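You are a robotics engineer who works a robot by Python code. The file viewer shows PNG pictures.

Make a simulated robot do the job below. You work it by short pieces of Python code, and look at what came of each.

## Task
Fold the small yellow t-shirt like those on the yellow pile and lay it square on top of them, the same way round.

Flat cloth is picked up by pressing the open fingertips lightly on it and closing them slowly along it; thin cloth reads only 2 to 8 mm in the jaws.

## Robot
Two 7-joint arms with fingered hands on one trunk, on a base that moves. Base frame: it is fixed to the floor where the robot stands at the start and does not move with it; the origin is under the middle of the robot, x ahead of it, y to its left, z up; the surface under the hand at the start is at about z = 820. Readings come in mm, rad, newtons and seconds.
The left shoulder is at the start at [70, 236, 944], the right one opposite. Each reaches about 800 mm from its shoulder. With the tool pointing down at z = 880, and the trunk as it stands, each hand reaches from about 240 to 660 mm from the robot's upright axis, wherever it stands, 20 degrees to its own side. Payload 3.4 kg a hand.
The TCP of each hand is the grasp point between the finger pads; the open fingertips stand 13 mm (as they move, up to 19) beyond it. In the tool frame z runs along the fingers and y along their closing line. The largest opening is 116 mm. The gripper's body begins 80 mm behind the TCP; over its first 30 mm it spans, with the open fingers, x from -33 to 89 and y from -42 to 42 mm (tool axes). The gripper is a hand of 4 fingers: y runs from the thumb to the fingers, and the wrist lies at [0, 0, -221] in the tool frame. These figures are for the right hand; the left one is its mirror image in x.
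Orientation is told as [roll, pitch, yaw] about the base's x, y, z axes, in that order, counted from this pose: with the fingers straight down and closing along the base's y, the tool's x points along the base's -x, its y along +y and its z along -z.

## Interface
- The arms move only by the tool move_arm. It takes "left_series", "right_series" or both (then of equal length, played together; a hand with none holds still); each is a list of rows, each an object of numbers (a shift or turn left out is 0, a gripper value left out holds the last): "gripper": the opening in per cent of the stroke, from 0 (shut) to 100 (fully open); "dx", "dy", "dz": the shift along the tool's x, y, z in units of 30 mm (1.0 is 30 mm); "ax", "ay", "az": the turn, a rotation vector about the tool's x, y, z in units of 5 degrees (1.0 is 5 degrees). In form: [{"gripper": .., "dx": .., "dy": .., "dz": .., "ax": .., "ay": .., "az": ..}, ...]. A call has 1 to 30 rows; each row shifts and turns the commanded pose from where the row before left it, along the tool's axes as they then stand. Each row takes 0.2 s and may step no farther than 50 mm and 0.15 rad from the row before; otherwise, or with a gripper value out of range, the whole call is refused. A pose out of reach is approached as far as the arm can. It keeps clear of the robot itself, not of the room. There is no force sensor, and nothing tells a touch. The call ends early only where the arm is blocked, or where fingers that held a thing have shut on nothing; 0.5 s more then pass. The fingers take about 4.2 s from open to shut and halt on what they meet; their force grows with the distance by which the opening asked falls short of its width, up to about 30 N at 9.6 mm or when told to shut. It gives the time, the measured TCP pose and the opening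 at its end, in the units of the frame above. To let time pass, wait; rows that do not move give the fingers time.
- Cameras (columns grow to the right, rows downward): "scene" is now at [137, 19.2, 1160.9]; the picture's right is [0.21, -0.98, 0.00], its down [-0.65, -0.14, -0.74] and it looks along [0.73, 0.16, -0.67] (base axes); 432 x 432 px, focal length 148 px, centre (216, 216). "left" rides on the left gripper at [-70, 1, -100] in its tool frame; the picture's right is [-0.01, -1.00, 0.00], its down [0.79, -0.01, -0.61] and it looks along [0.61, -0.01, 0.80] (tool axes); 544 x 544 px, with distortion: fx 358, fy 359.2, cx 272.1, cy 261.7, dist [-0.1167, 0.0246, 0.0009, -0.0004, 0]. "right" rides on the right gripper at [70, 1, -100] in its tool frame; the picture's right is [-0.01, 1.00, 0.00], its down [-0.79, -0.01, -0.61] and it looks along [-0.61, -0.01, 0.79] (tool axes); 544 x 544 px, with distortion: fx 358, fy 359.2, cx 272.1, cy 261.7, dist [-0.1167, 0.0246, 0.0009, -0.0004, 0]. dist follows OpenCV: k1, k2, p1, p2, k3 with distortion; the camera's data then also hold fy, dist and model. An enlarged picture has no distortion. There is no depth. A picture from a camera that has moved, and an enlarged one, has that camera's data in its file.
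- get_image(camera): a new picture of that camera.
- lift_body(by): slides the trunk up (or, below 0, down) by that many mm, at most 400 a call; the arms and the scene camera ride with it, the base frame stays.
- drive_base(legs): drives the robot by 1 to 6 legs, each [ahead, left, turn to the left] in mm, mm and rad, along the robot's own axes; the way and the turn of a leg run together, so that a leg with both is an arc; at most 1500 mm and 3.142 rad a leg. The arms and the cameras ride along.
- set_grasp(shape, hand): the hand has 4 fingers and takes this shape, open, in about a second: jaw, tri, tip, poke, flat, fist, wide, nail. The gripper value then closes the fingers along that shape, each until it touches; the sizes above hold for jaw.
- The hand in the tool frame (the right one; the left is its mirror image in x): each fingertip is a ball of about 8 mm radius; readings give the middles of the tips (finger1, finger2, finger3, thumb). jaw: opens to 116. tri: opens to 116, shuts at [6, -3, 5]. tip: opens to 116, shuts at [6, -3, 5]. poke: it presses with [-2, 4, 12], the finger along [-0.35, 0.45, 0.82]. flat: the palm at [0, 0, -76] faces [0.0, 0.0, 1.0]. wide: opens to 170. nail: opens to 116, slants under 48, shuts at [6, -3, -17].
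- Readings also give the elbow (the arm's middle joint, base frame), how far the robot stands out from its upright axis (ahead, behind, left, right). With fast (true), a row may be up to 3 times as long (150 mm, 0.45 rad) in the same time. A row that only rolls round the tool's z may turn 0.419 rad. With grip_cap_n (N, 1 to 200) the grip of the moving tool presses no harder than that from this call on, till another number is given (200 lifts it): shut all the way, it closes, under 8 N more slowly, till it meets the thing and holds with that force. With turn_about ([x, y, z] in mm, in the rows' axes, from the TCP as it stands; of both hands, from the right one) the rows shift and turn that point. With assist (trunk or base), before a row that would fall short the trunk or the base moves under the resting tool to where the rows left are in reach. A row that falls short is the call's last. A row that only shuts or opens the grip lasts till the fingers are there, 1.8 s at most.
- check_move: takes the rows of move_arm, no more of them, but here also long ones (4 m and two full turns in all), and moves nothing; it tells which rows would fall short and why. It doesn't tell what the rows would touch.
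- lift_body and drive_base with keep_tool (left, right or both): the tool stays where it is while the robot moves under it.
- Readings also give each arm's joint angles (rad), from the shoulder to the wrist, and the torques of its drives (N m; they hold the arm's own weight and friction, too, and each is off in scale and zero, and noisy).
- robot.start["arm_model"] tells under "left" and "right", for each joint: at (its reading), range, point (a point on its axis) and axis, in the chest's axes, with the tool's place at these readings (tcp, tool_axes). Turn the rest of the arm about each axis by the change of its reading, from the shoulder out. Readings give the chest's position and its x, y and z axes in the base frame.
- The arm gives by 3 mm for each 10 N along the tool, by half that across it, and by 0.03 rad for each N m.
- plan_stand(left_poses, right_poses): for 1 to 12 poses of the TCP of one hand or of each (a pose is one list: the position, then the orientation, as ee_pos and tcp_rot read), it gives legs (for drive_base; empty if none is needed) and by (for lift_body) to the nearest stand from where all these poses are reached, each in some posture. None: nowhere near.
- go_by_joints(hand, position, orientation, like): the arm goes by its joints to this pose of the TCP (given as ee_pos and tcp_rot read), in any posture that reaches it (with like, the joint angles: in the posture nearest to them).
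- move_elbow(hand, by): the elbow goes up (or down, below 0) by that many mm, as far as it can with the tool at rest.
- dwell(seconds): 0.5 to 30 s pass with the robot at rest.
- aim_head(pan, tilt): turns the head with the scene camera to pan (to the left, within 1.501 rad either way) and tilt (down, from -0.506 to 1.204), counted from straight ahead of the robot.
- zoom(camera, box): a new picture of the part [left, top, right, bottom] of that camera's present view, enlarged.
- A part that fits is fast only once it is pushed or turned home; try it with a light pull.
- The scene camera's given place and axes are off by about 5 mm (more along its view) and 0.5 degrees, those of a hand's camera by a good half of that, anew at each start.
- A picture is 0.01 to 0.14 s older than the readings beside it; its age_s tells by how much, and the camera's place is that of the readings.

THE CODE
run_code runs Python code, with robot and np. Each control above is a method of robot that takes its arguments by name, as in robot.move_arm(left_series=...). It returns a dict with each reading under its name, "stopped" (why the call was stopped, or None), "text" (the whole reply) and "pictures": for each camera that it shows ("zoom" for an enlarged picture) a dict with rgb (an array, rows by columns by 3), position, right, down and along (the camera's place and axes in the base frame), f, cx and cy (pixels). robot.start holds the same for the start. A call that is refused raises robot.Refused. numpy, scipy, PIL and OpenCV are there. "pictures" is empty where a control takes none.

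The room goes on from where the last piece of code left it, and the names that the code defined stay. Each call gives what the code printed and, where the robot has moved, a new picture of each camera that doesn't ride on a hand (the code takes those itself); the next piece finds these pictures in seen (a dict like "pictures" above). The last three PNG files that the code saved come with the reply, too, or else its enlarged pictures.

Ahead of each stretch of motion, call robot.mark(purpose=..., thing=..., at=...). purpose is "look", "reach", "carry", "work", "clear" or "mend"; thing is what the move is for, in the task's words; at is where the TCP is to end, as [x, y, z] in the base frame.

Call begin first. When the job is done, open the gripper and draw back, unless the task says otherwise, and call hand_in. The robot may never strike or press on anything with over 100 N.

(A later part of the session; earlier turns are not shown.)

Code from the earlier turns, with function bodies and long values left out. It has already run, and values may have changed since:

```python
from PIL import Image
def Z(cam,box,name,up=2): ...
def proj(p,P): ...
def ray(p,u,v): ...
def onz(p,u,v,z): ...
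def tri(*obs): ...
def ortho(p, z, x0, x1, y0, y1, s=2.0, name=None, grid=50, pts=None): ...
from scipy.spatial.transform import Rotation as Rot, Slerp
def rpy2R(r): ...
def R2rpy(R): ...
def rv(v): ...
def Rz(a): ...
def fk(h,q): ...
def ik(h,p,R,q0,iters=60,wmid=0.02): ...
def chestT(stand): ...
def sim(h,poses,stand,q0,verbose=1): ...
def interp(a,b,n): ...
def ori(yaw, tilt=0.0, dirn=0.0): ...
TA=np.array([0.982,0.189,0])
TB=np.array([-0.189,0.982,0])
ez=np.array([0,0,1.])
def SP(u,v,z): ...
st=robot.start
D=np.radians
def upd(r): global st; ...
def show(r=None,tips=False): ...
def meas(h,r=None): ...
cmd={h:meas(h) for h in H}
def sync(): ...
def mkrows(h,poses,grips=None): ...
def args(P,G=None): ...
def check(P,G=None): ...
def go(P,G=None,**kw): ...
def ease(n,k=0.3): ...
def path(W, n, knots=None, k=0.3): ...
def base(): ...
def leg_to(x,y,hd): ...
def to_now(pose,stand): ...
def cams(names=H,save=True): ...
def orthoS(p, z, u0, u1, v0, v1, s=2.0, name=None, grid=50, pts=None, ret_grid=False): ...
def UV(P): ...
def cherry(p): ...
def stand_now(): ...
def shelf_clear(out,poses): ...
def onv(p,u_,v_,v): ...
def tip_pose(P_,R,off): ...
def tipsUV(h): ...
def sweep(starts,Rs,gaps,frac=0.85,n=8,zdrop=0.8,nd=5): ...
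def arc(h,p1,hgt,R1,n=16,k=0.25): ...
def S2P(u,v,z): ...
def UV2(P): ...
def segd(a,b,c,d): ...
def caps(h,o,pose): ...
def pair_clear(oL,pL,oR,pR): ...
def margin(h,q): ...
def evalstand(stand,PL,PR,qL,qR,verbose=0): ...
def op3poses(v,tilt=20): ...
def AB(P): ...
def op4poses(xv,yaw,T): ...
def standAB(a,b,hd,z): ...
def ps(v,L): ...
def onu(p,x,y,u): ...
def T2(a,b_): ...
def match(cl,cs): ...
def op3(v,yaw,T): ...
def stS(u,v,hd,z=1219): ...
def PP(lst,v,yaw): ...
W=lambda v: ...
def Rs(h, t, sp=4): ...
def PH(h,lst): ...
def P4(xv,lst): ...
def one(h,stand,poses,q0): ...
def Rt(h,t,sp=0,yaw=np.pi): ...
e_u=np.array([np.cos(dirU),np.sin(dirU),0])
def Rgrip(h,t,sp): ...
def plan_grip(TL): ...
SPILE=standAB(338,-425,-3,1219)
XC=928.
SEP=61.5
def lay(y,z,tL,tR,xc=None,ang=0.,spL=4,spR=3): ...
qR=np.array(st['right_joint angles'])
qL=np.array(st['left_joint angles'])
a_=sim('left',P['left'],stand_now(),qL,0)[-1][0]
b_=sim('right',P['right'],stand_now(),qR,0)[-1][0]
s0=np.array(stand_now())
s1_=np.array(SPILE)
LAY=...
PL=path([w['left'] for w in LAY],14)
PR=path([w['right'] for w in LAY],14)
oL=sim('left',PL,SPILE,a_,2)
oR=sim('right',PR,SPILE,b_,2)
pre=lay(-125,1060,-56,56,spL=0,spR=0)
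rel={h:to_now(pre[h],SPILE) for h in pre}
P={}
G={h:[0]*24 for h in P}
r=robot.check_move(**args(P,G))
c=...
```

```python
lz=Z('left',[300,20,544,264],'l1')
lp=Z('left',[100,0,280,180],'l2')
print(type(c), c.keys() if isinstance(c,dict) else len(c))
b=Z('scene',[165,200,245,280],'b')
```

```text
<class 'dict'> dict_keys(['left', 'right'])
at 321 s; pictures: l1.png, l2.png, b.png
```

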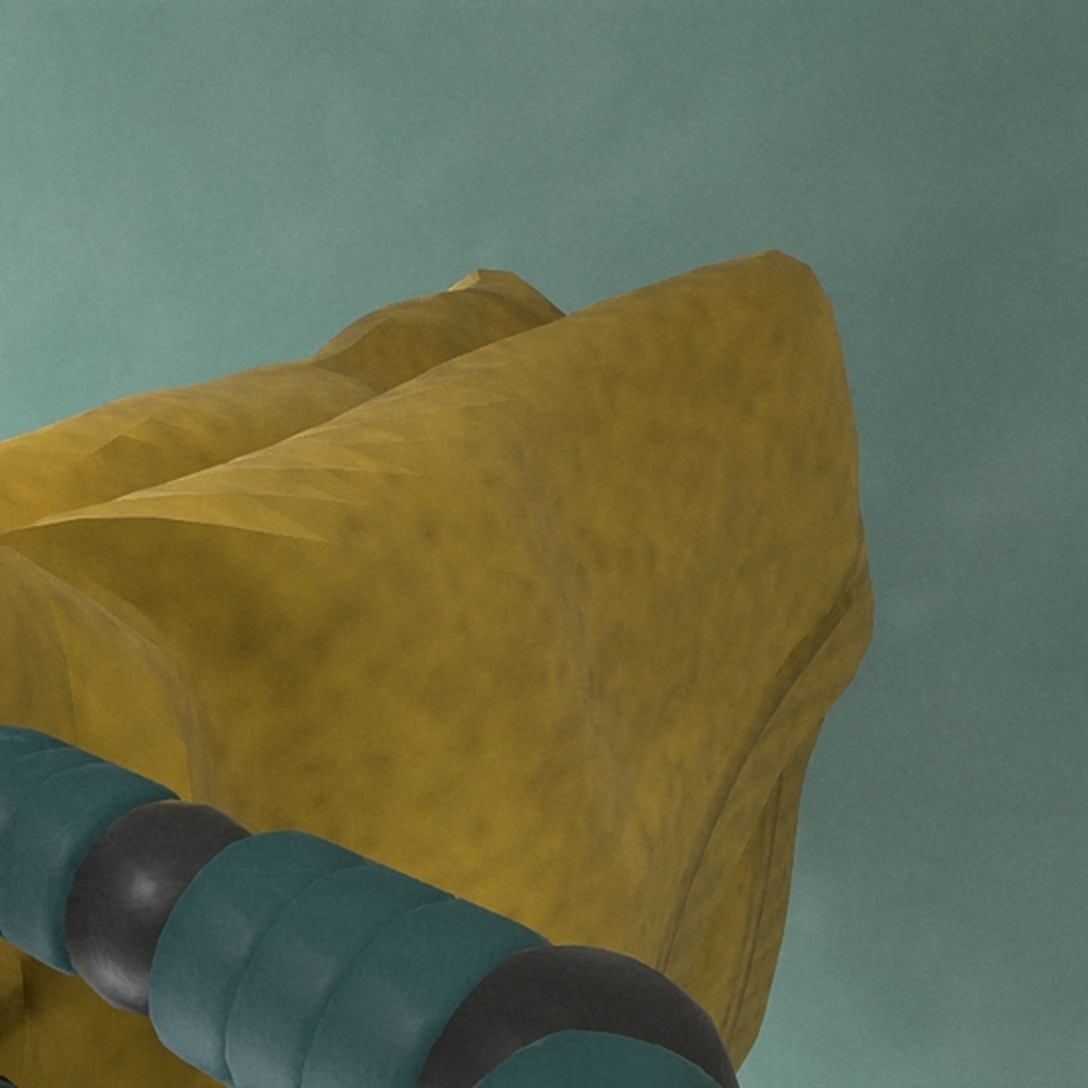

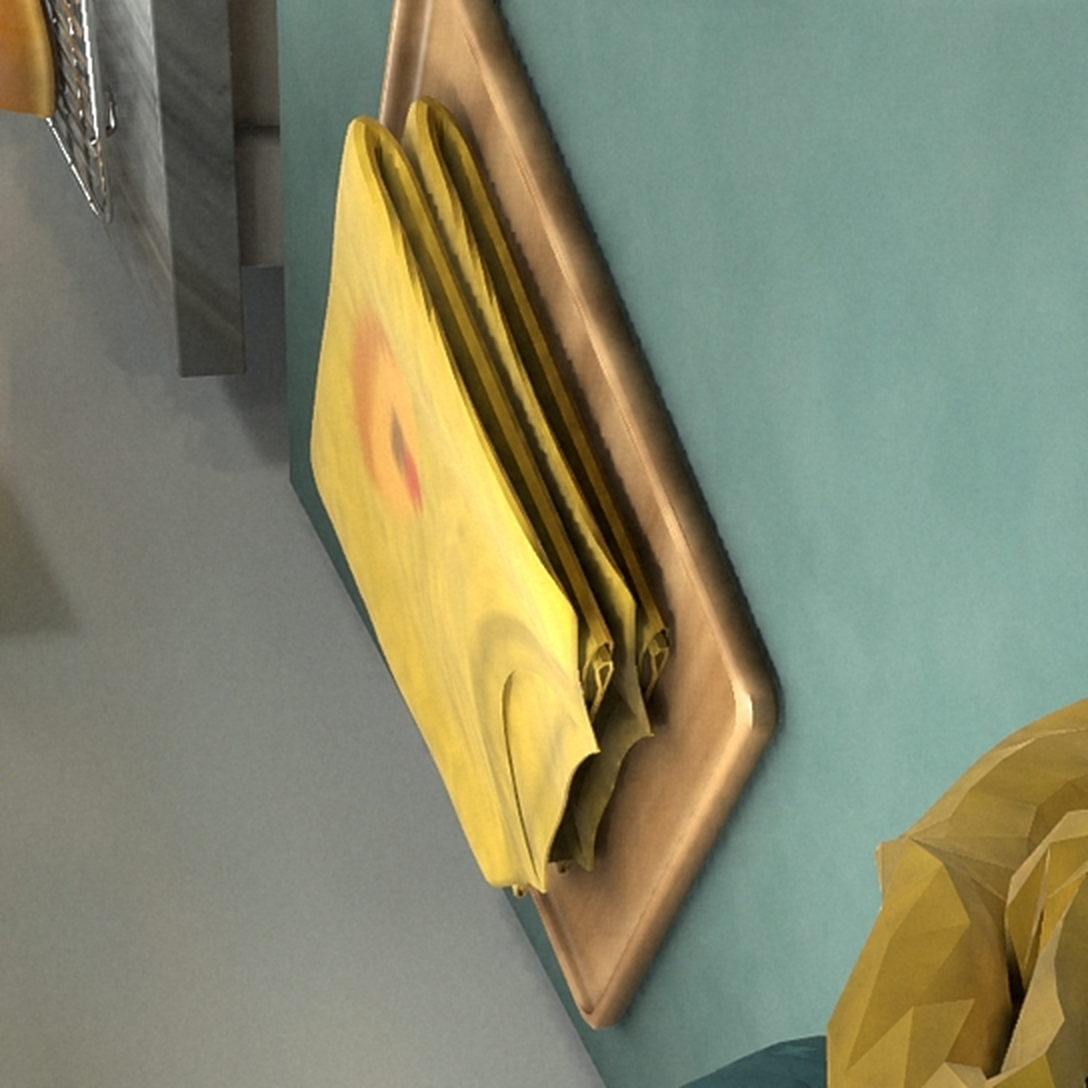

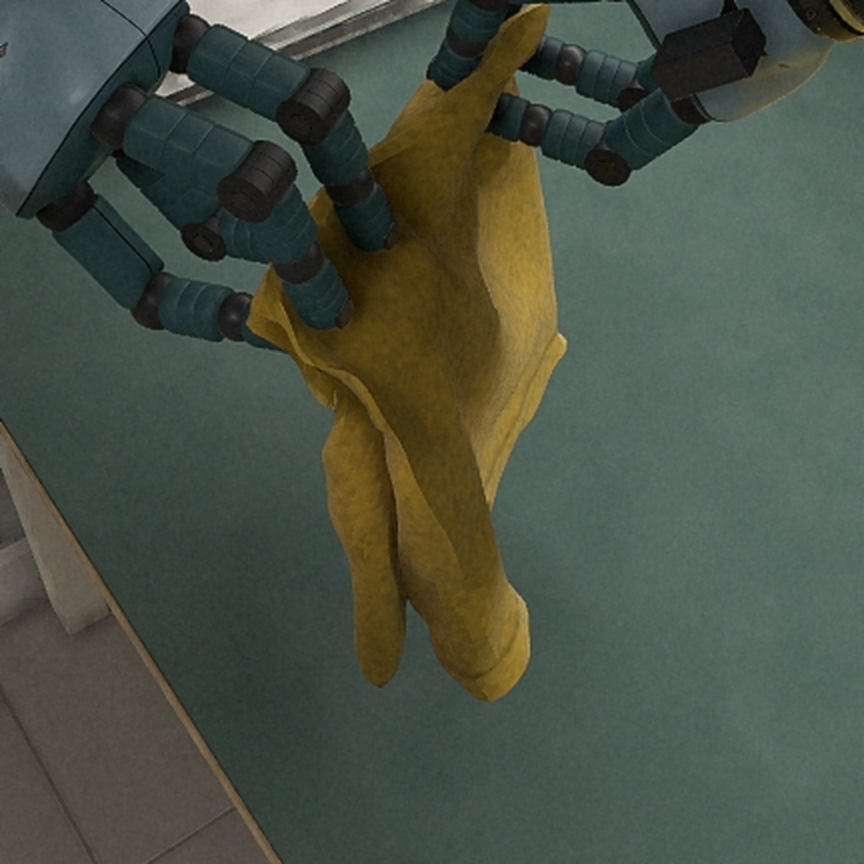

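```python
mid=(meas('left')[0]+meas('right')[0])/2; exl=meas('right')[0]-meas('left')[0]; exl[2]=0; exl/=np.linalg.norm(exl); eyl=np.cross(ez,exl)
def rel_(p): d=p-mid; return np.round([d@exl,d@eyl,p[2]])
for nm,a_,b_ in (('shoulder',(790,258),(378,686)),('hem',(490,272),(492,700))):
    r_=tri((lz,a_[0]/2,a_[1]/2),(b,b_[0]/2,b_[1]/2)); print(nm,rel_(r_[0]),r_[1])
def onplane(p,x,y,yoff):
    o=np.array(p['position']); d=ray(p,x/2,y/2); t=(yoff-(o-mid)@eyl)/(d@eyl); return rel_(o+t*d)
for yo in (-5,5,15): print(yo,'collar tip',onplane(lz,873,625,yo),'shoulder',onplane(lz,790,258,yo))
```

```text
shoulder [-104.  -31.  899.] [2.2, 2.2]
hem [-93. -72. 903.] [1.8, 1.8]
-5 collar tip [-58.  -5. 881.] shoulder [-111.   -5.  953.]
5 collar tip [-68.   5. 911.] shoulder [-114.    5.  974.]
15 collar tip [-78.  15. 940.] shoulder [-118.   15.  994.]
at 321 s; pictures: none, as the robot has not moved
```

```python
robot.mark(purpose='carry',thing='small yellow t-shirt',at=pre['right'][0].tolist())
lg=leg_to(*SPILE[:3]); print(lg)
r=upd(robot.drive_base(legs=[lg])); sync(); print(r['stopped'],np.round(SPILE,3)); show(tips=True)
c=cams(); b=Z('scene',[170,170,330,330],'b')
```

```text
[140.94936154528995, -108.65814243980257, -0.7613598775598299]
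stopped in leg 1: the robot was blocked (the scanner: something stands in the base's way); the commanded pose is now the measured one [ 412.24 -353.47    0.14 1219.  ]
t 327.7 stopped stopped in leg 1: the robot was blocked (the scanner: something stands in the base's way); the commanded pose is now the measured one base [401.5, -345.0, 0.168] chest [408.0, -347.2, 1218.8]
left [ 851.8 -103.8 1062.1] [0.979, -0.004, -3.11] gap 14.7 q [ 1.07  1.02 -1.    1.57 -0.9   1.38  1.87] elb [546.0, 138.0, 1155.0]
   tips [[-19.5, 11.3, 3.2], [19.5, 10.5, 3.0], [19.1, -8.8, 0.7], [-18.6, -9.1, 0.7]] tq [10.8, 3.11, 6.17, 1.82, 0.75, -0.2, 0.03]
right [ 973.2 -112.  1062.2] [-0.974, 0.007, -3.108] gap 16.1 q [ 1.36  0.12 -1.27  0.97 -1.24  0.91 -0.85] elb [780.0, -531.0, 1169.0]
   tips [[19.4, 6.3, -0.7], [-18.6, 6.3, 0.2], [-18.9, -12.7, 3.3], [17.4, -11.1, 2.5]] tq [23.69, -1.62, 3.84, 1.63, 0.55, -0.54, 0.2]
at 328 s; pictures: scene, hands.png, b.png
```

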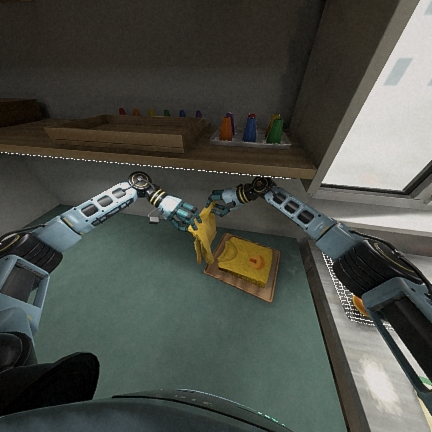

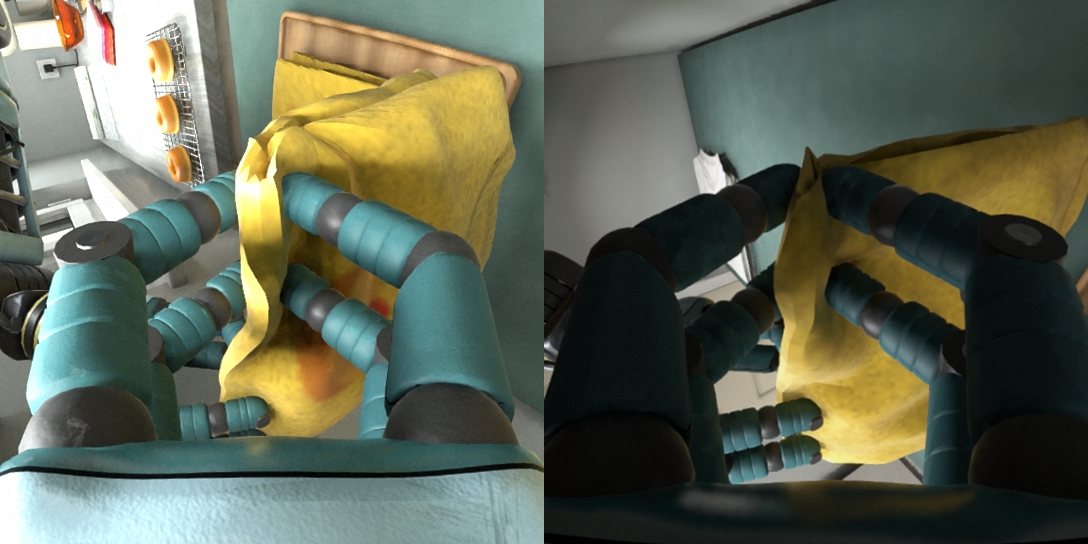

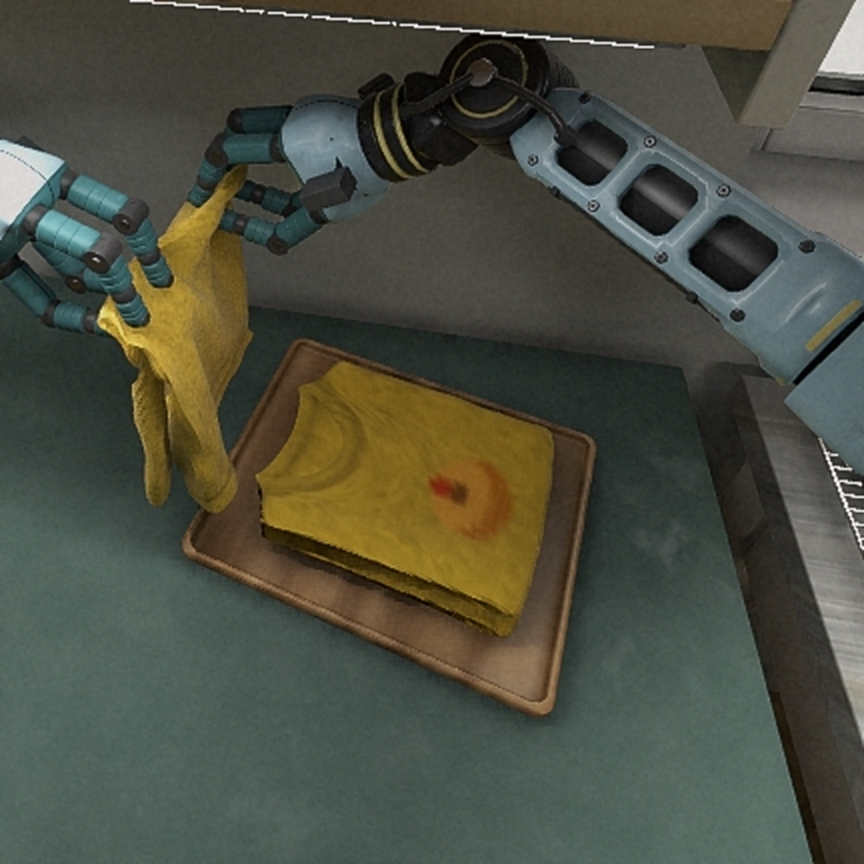

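```python
sb=Z('scene',[265,125,375,235],'s1')
lb=Z('left',[20,130,240,350],'l1')
pz=Z('scene',[198,222,288,312],'s2')
ortho(pz,860,790,1070,-450,-120,3.2,'o1')
sb=Z('scene',[265,125,375,235],'s1'); lb=Z('left',[20,130,240,350],'l1')
```

```text
at 328 s; pictures: o1.png, s1.png, l1.png
```

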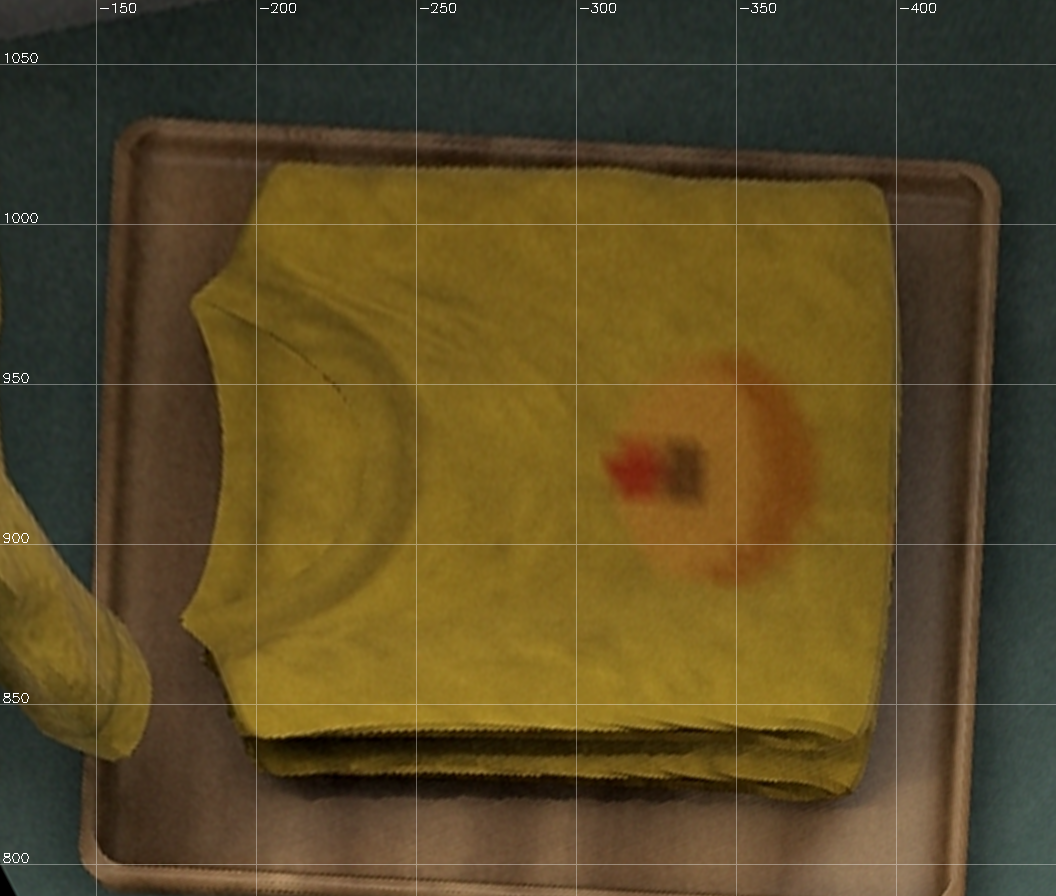

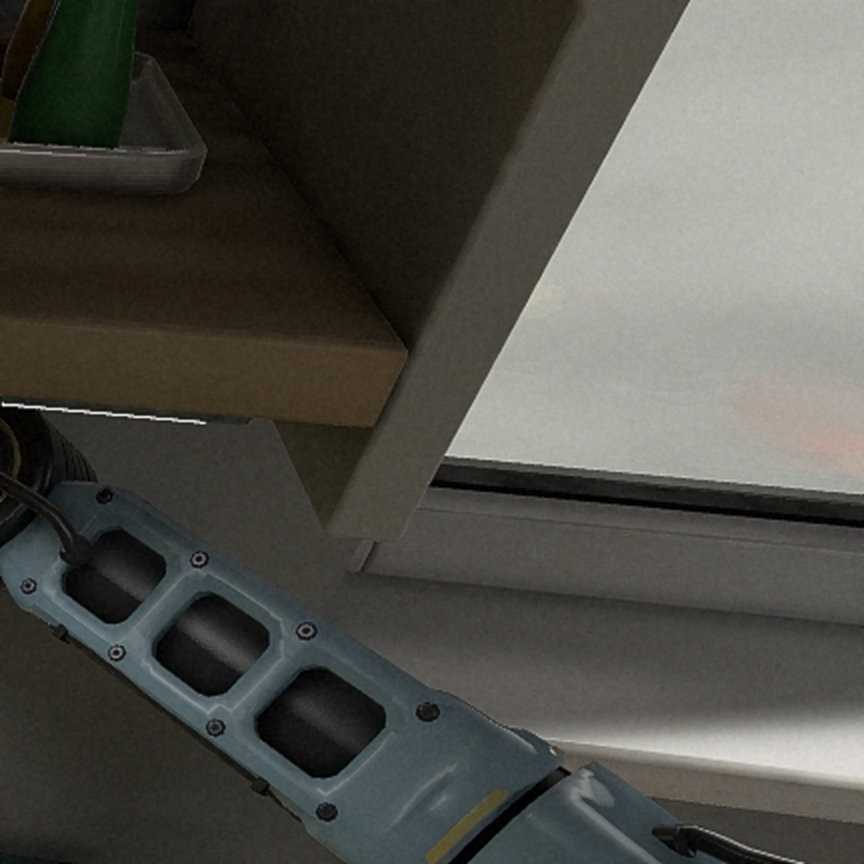

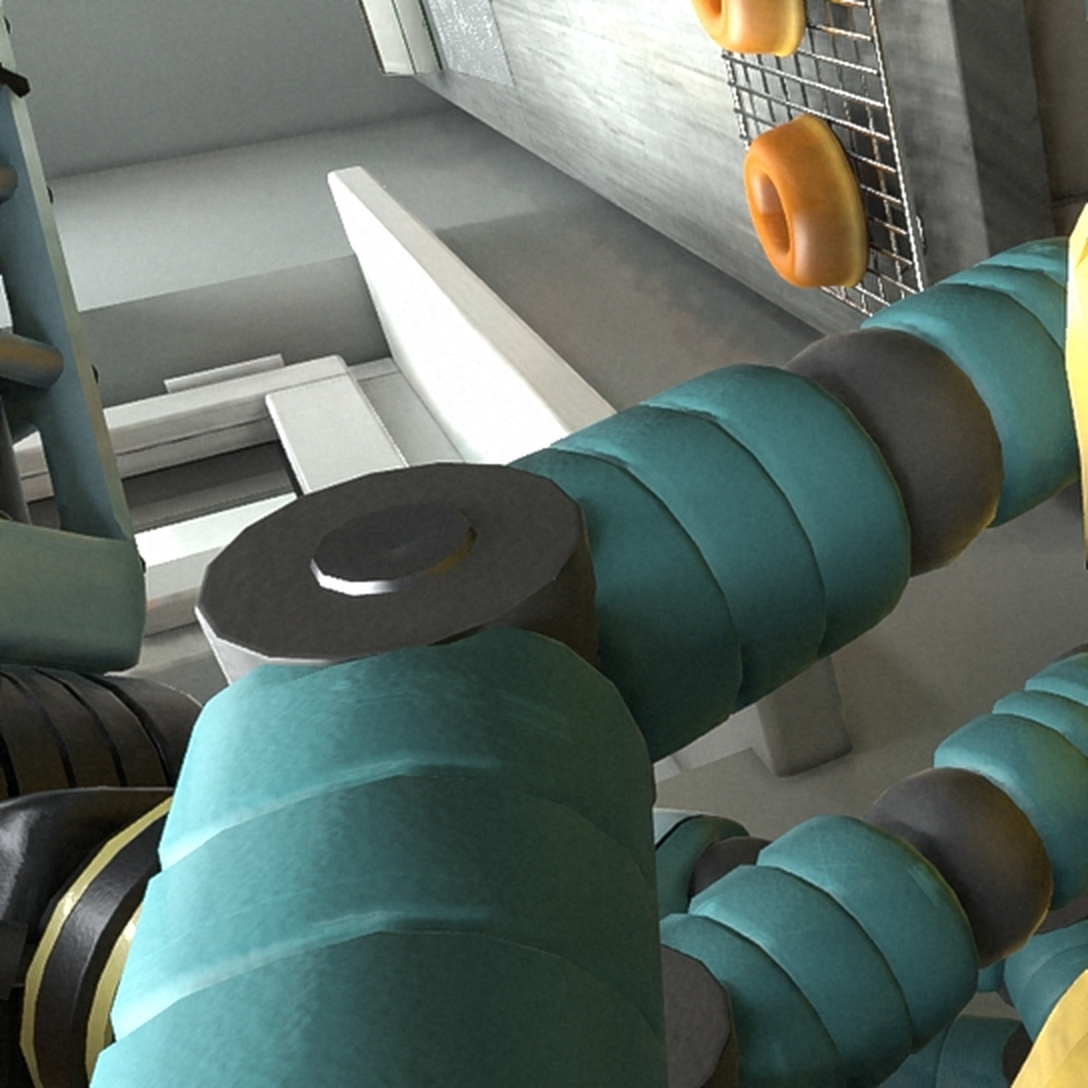

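```python
def ona(p,x,y,a):
    o=np.array(p['position']); d=ray(p,x/2,y/2); P_=o+d*(a-o@TA)/(d@TA); return np.round([P_@TA,P_@TB,P_[2]])
print('shelf corner low',ona(sb,375,425,748),'panel bottom',ona(sb,328,535,745),ona(sb,400,540,745))
def panel_clear(o,pose,zb):
    p,R=pose; pts=o[3]
    S=[(p-R[:,2]*d,r) for d,r in ((90,50),(175,50),(221,62))]+[(pts[3]+(pts[5]-pts[3])*t,58) for t in np.linspace(0,1,8)]
    return round(min(np.linalg.norm([max(740-c_@TA,0),max(c_@TB+660,0,-730-c_@TB),max(zb-c_[2],0)])-r for c_,r in S))
qR=np.array(st['right_joint angles']); qL=np.array(st['left_joint angles']); sn=stand_now()
ANG=D(-2.3)
def xc(y): return 928+(y+367)*0.025
LAY=[lay(y,z,tL,tR,xc(y),ANG,spL=s,spR=s) for y,z,tL,tR,s in ((-122,1014,-34,54,0),(-195,998,-23,49,1),(-265,948,-7,45,2),(-318,906,7,42,2),(-350,889,13,42,2))]
n=26; kn=[0,1.5,2.7,4,5.1,5.8]
P={h:path([cmd[h]]+[w[h] for w in LAY],n,knots=kn,k=0.2) for h in ('left','right')}; G={h:[0]*n for h in P}
oL=sim('left',P['left'],sn,qL,5); oR=sim('right',P['right'],sn,qR,5)
print('err',[round(max(x[1],y[1])) for x,y in zip(oL,oR)])
print([(shelf_clear([x],[p]),shelf_clear([y],[q]),panel_clear(y,q,1250),round(pair_clear(x,p,y,q))) for x,p,y,q in zip(oL,P['left'],oR,P['right'])])
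r=robot.check_move(**args(P,G)); print(r['text'][:600])
```

```text
shelf corner low [ 748. -529. 1304.] panel bottom [ 745. -529. 1275.] [ 745. -545. 1276.]
l [ 853. -104. 1060.] [ 1.12  1.02 -1.07  1.55 -0.88  1.37  1.85] err 0 0.0 elb [ 551.  139. 1161.]
l [ 871. -110. 1030.] [ 1.4   0.93 -1.41  1.52 -1.    1.34  1.88] err 0 0.0 elb [ 583.  127. 1193.]
l [ 871. -167. 1010.] [ 1.55  0.77 -1.58  1.63 -1.22  1.28  2.15] err 0 0.0 elb [ 620.  100. 1216.]
l [ 869. -245.  969.] [ 1.61  0.45 -1.72  1.61 -1.45  1.26  2.5 ] err 0 0.0 elb [ 675.   32. 1226.]
l [ 868. -312.  917.] [ 1.51  0.04 -1.75  1.33 -1.67  1.45  2.68] err 0 0.0 elb [ 708.  -76. 1196.]
l [ 867. -349.  897.] [ 1.4  -0.2  -1.73  1.07 -1.8   1.57  2.67] err 0 0.0 elb [ 704. -142. 1171.]
r [ 975. -112. 1060.] [ 1.35  0.11 -1.27  0.94 -1.23  0.92 -0.87] err 0 0.0 elb [ 781. -526. 1168.]
r [ 993. -122. 1028.] [ 1.32  0.1  -1.29  0.86 -1.23  0.89 -0.9 ] err 0 0.0 elb [ 779. -523. 1158.]
r [ 994. -182. 1008.] [ 1.3   0.29 -1.33  1.06 -1.26  0.91 -0.82] err 0 0.0 elb [ 782. -575. 1154.]
r [ 992. -257.  967.] [ 1.24  0.48 -1.35  1.19 -1.26  0.95 -0.87] err 0 0.0 elb [ 772. -628. 1142.]
r [ 991. -322.  915.] [ 1.15  0.6  -1.34  1.22 -1.27  0.98 -0.98] err 0 0.0 elb [ 757. -660. 1126.]
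r [ 990. -358.  895.] [ 1.1   0.67 -1.32  1.23 -1.24  0.98 -1.06] err 0 0.0 elb [ 746. -679. 1120.]
err [0, 0, 0, 0, 0, 0, 0, 0, 0, 0, 0, 0, 0, 0, 0, 0, 0, 0, 0, 0, 0, 0, 0, 0, 0, 0]
[(46, 52, 33, 54), (46, 55, 35, 54), (44, 59, 37, 54), (40, 64, 39, 55), (36, 68, 42, 55), (32, 72, 45, 55), (27, 75, 46, 55), (23, 77, 47, 56), (21, 78, 44, 56), (19, 78, 41, 56), (17, 79, 40, 55), (15, 79, 41, 55), (15, 81, 43, 55), (18, 86, 47, 55), (23, 93, 53, 55), (28, 100, 59, 55), (36, 106, 65, 55), (40, 112, 71, 55), (47, 118, 76, 53), (55, 123, 82, 50), (64, 128, 86, 47), (74, 133, 91, 45), (81, 137, 95, 44), (88, 140, 98, 43), (92, 142, 100, 42), (94, 143, 101, 42)]
every row is in reach
left fingertips at the last pose, as now bent (base frame): [[848.0, -358.0, 890.0], [886.0, -359.0, 892.0], [886.0, -342.0, 898.0], [848.0, -339.0, 897.0]]
right fingertips at the last pose, as now bent (base frame): [[1009.0, -363.0, 890.0], [971.0, -361.0, 891.0], [972.0, -345.0, 901.0], [1009.0, -349.0, 900.0]]
at 328 s; pictures: scene
```

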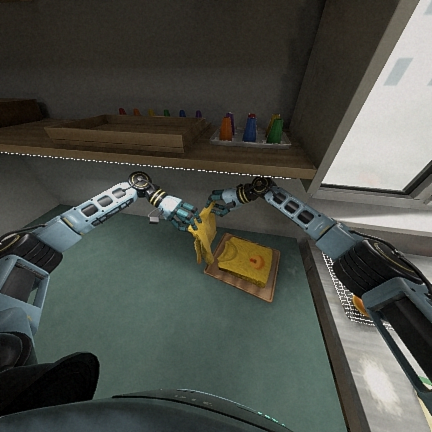

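```python
LAY=[lay(y,z,tL,tR,xc(y),ANG,spL=s,spR=s) for y,z,tL,tR,s in ((-122,1014,-38,54,0),(-190,998,-30,49,1),(-250,960,-15,46,2))]
n=17
P={h:path([cmd[h]]+[w[h] for w in LAY],n,knots=[0,1.4,2.6,3.9],k=0.25) for h in ('left','right')}; G={h:[0]*n for h in P}
oL=sim('left',P['left'],sn,qL,0); print([shelf_clear([x],[p]) for x,p in zip(oL,P['left'])])
robot.mark(purpose='carry',thing='small yellow t-shirt',at=lay(-365,880,15,42)['right'][0].tolist())
r=robot.check_move(**args(P,G)); print(r['text'][:30])
if 'every row is in reach' in r['text']:
    go(P,G); show(tips=True); c=cams(); b=Z('scene',[180,195,300,315],'b')
```

```text
[47, 48, 46, 43, 40, 36, 33, 31, 30, 29, 28, 27, 27, 29, 32, 33, 35]
every row is in reach
left fin
left res [ 0.  -0.1 -0.4] rot [-0.002, -0.0, -0.002] gap 14.3
right res [ 0.1 -0.4  0. ] rot [0.003, 0.002, 0.003] gap 15.7
t 332.9 stopped None base [401.6, -345.0, 0.168] chest [408.4, -348.8, 1218.8]
left [ 869.3 -245.6  967.3] [0.264, 0.035, 3.1] gap 14.3 q [ 1.33  0.5  -1.39  1.64 -1.64  1.42  2.47] elb [660.0, 41.0, 1165.0]
   tips [[-18.9, 9.7, 1.7], [19.7, 9.1, 2.3], [19.2, -9.5, 2.1], [-18.7, -9.9, 1.5]] tq [11.99, 0.2, 6.08, 1.75, 0.1, -0.25, -0.02]
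right [ 992.4 -258.6  965.6] [-0.806, -0.037, 3.105] gap 15.7 q [ 1.23  0.48 -1.33  1.2  -1.27  0.96 -0.87] elb [769.0, -630.0, 1140.0]
   tips [[19.4, 6.3, -0.7], [-18.5, 6.4, 1.0], [-18.9, -12.7, 3.3], [17.4, -11.1, 2.5]] tq [22.93, -0.89, 4.33, 1.39, 0.52, -0.42, 0.21]
at 333 s; pictures: scene, hands.png, b.png
```

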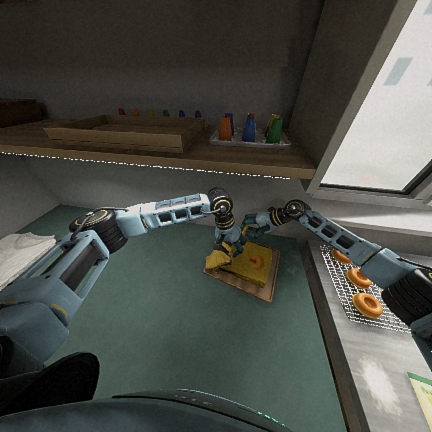

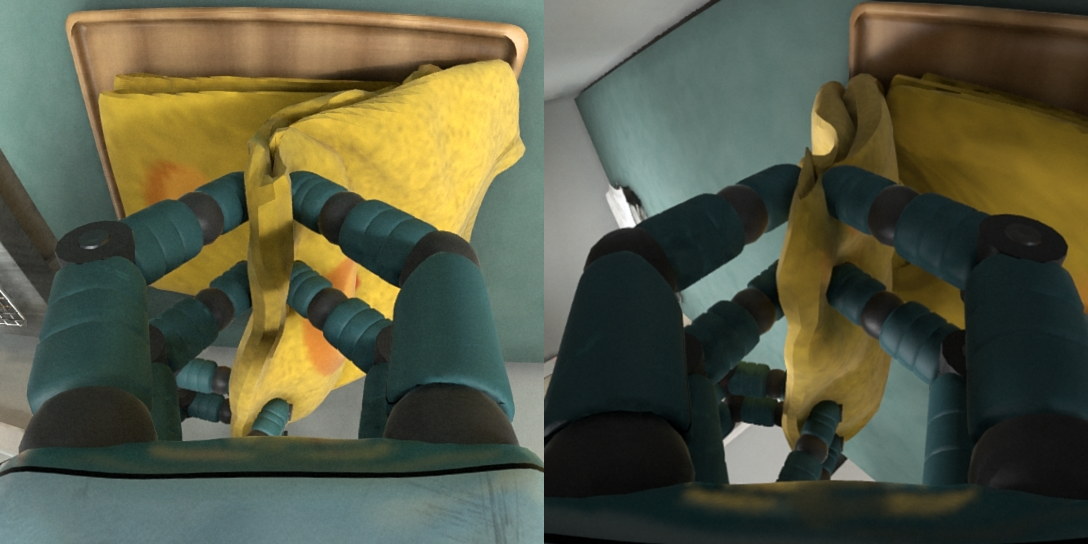

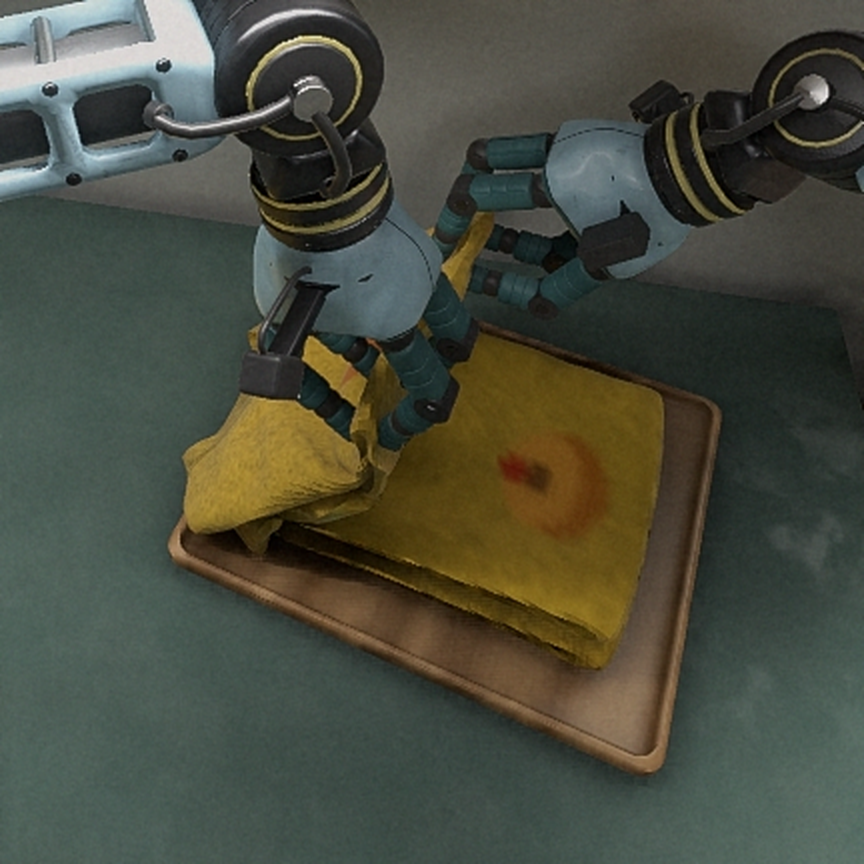

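```python
lz=Z('left',[300,0,544,244],'l1'); rz=Z('right',[200,0,444,244],'r1'); b=Z('scene',[190,230,262,302],'b')
```

```text
at 333 s; pictures: l1.png, r1.png, b.png
```

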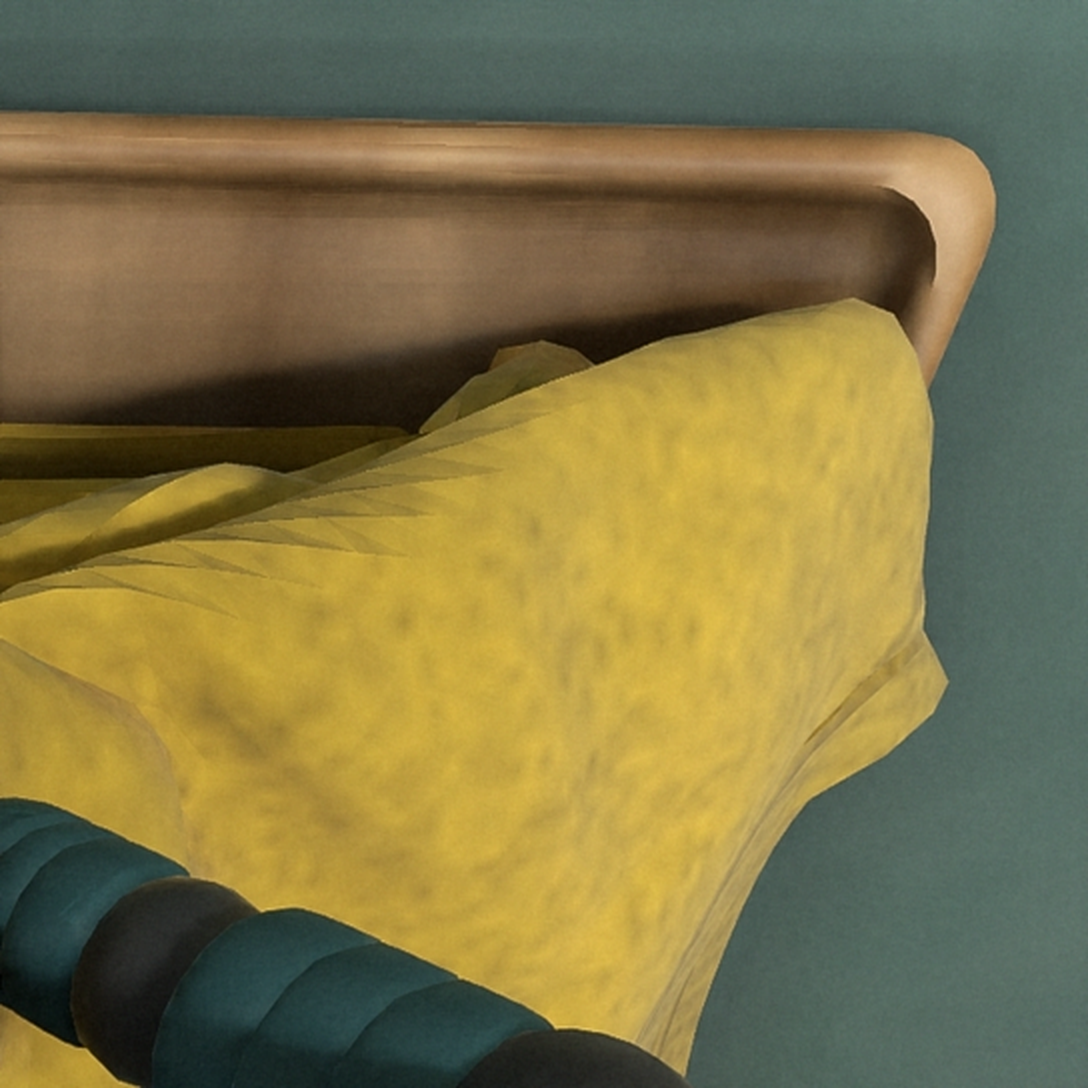

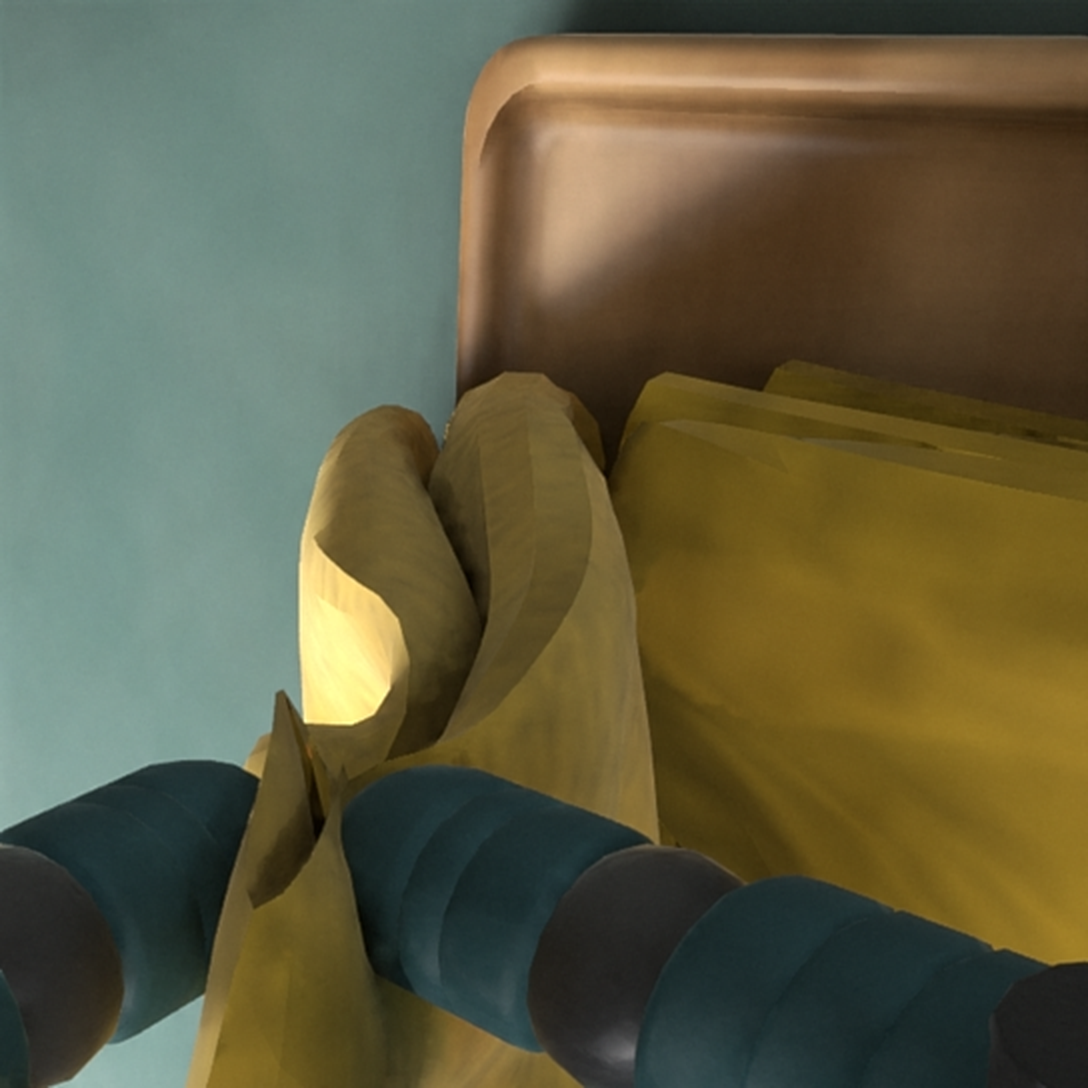

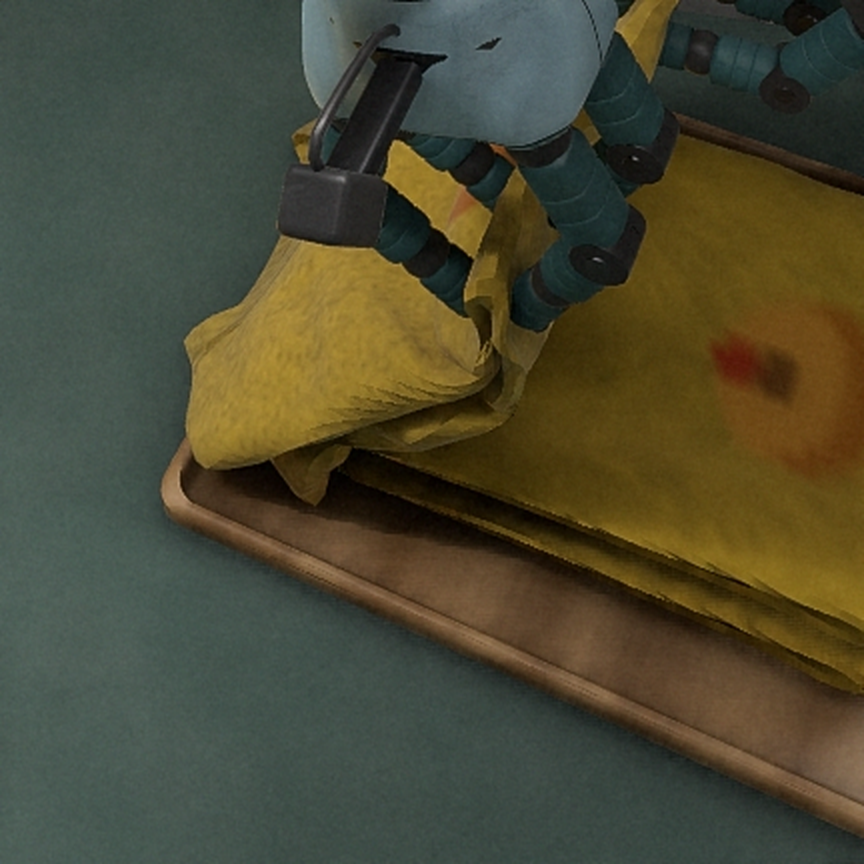

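```python
for nm,a_,b_ in (('near shoulder',(860,300),(205,468)),('hem corner',(535,343),(313,505)),('collar tip',(947,682),(185,342))):
    r_=tri((lz,a_[0]/2,a_[1]/2),(b,b_[0]/2,b_[1]/2)); print(nm,r_[0].round(0),r_[1])
for z in (850,865,880): print(z,'far shoulder',onz(rz,390/2,407/2,z).round(0),'far hem',onz(rz,520/2,373/2,z).round(0),'pile top corner',onz(rz,665/2,422/2,z).round(0),'pile hem',onz(rz,668/2,374/2,z).round(0))
```

```text
near shoulder [ 828. -150.  827.] [1.5, 1.5]
hem corner [ 834. -189.  818.] [0.1, 0.1]
collar tip [ 883. -114.  807.] [1.0, 1.0]
850 far shoulder [1016. -155.  850.] far hem [1023. -182.  850.] pile top corner [1019. -208.  850.] pile hem [1025. -208.  850.]
865 far shoulder [1020. -170.  865.] far hem [1026. -194.  865.] pile top corner [1022. -218.  865.] pile hem [1028. -218.  865.]
880 far shoulder [1024. -185.  880.] far hem [1029. -207.  880.] pile top corner [1026. -228.  880.] pile hem [1031. -228.  880.]
at 333 s; pictures: none, as the robot has not moved
```

```python
ANG=D(-2.5)
LAY=[lay(-292,922,-2,44,934,ANG,spL=2,spR=2),lay(-326,900,8,42,934,ANG,spL=2,spR=2),lay(-352,889,13,42,931,ANG,spL=2,spR=2)]
n=14
P={h:path([cmd[h]]+[w[h] for w in LAY],n,knots=[0,1.2,2.1,2.8],k=0.25) for h in ('left','right')}; G={h:[0]*n for h in P}
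r=robot.check_move(**args(P,G)); print(r['text'][:30])
if 'every row is in reach' in r['text']:
    go(P,G); show(tips=True); c=cams(); b=Z('scene',[195,215,290,310],'b'); ortho(b,880,780,1070,-450,-120,3.2,'o1')
```

```text
every row is in reach
left fin
left res [ 0.3 -0.6 -0.1] rot [0.005, 0.004, -0.002] gap 14.0
right res [-0.  -0.6 -0.6] rot [0.004, 0.003, 0.003] gap 15.7
t 336.7 stopped None base [401.6, -345.0, 0.168] chest [408.3, -350.1, 1218.9]
left [ 869.5 -351.7  896.7] [-0.232, 0.031, 3.096] gap 14.0 q [ 1.36 -0.2  -1.67  1.06 -1.86  1.61  2.65] elb [700.0, -145.0, 1162.0]
   tips [[-19.3, 9.3, 2.0], [19.1, 8.0, 1.5], [18.4, -10.1, 3.2], [-18.7, -9.9, 1.5]] tq [12.09, -2.2, 4.7, 1.36, -0.06, -0.02, 0.04]
right [ 992.4 -360.6  894.3] [-0.737, -0.038, 3.101] gap 15.7 q [ 1.1   0.67 -1.32  1.22 -1.24  0.98 -1.07] elb [744.0, -681.0, 1120.0]
   tips [[19.4, 6.3, -0.7], [-18.5, 6.4, 1.0], [-18.9, -12.7, 3.3], [17.4, -11.1, 2.5]] tq [20.77, 0.24, 4.18, 1.43, 0.54, -0.16, 0.18]
at 337 s; pictures: scene, hands.png, b.png, o1.png
```

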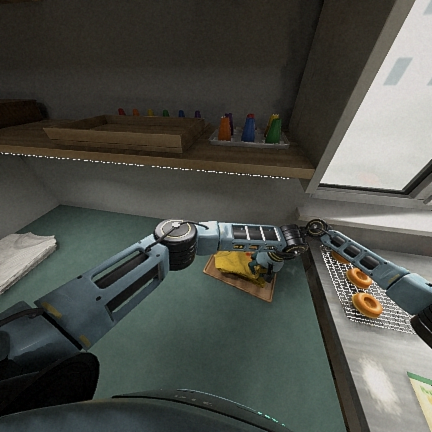

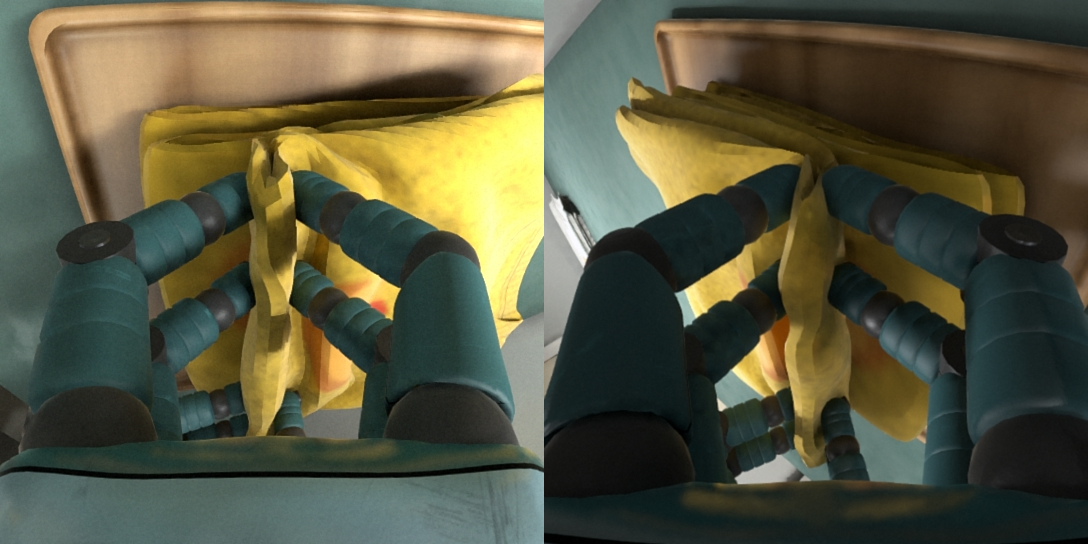

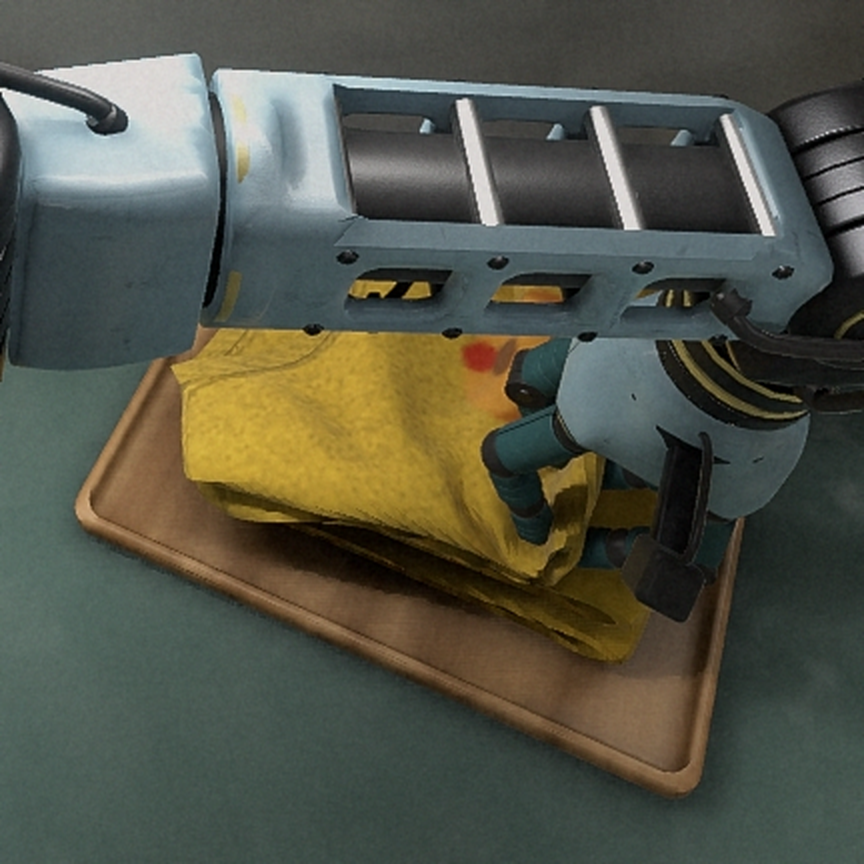

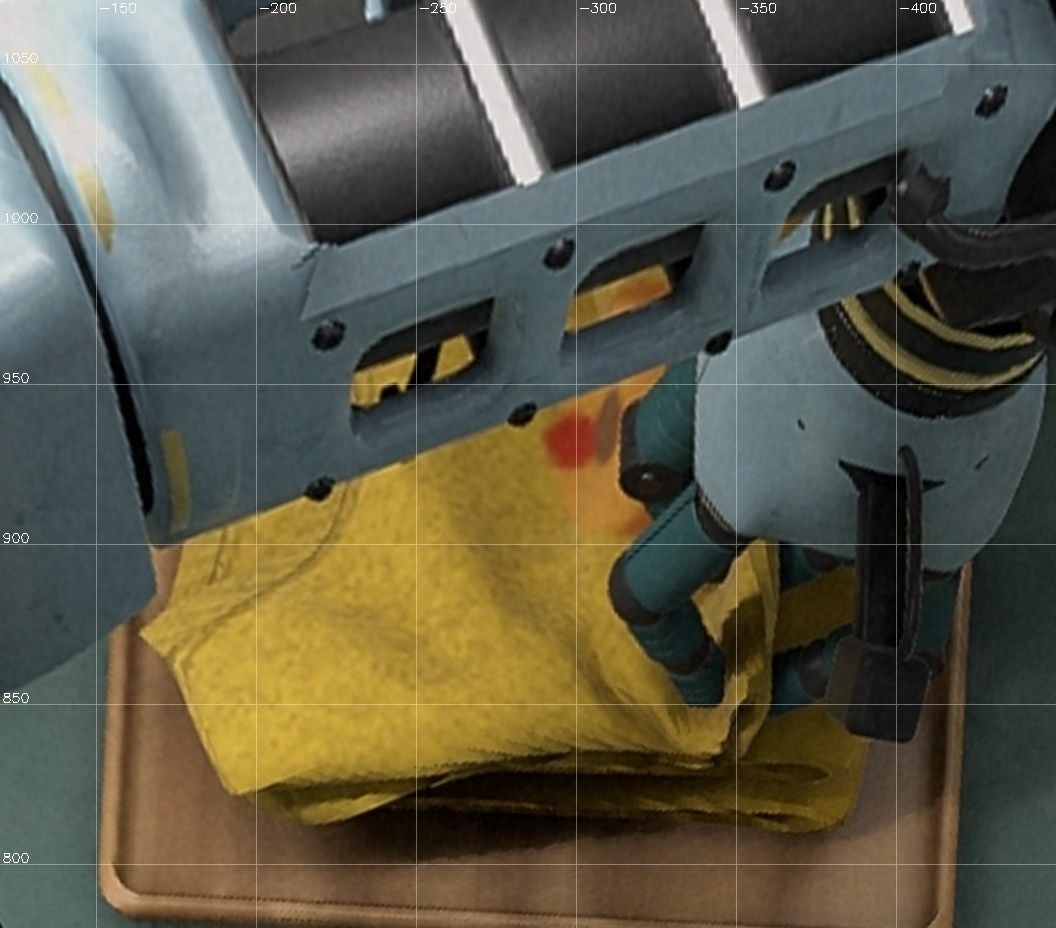

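```python
rz=Z('right',[40,0,544,504],'r1'); lz=Z('left',[100,20,544,464],'l1')
ims=[]
for p_,z_,x0,x1 in ((rz,885,940,1070),(rz,860,940,1070),(lz,885,790,920),(lz,860,790,920)):
    ortho(p_,z_,x0,x1,-420,-140,3.4,'tmp'); ims.append(Image.open('tmp.png').copy())
W_,H_=ims[0].size
im=Image.new('RGB',(W_,H_*2)); im.paste(ims[0],(0,0)); im.paste(ims[1],(0,H_)); im.save('o1.png')
im=Image.new('RGB',(W_,H_*2)); im.paste(ims[2],(0,0)); im.paste(ims[3],(0,H_)); im.save('o3.png')
rz=Z('right',[40,0,340,300],'r1')
```

```text
at 337 s; pictures: o1.png, o3.png, r1.png
```

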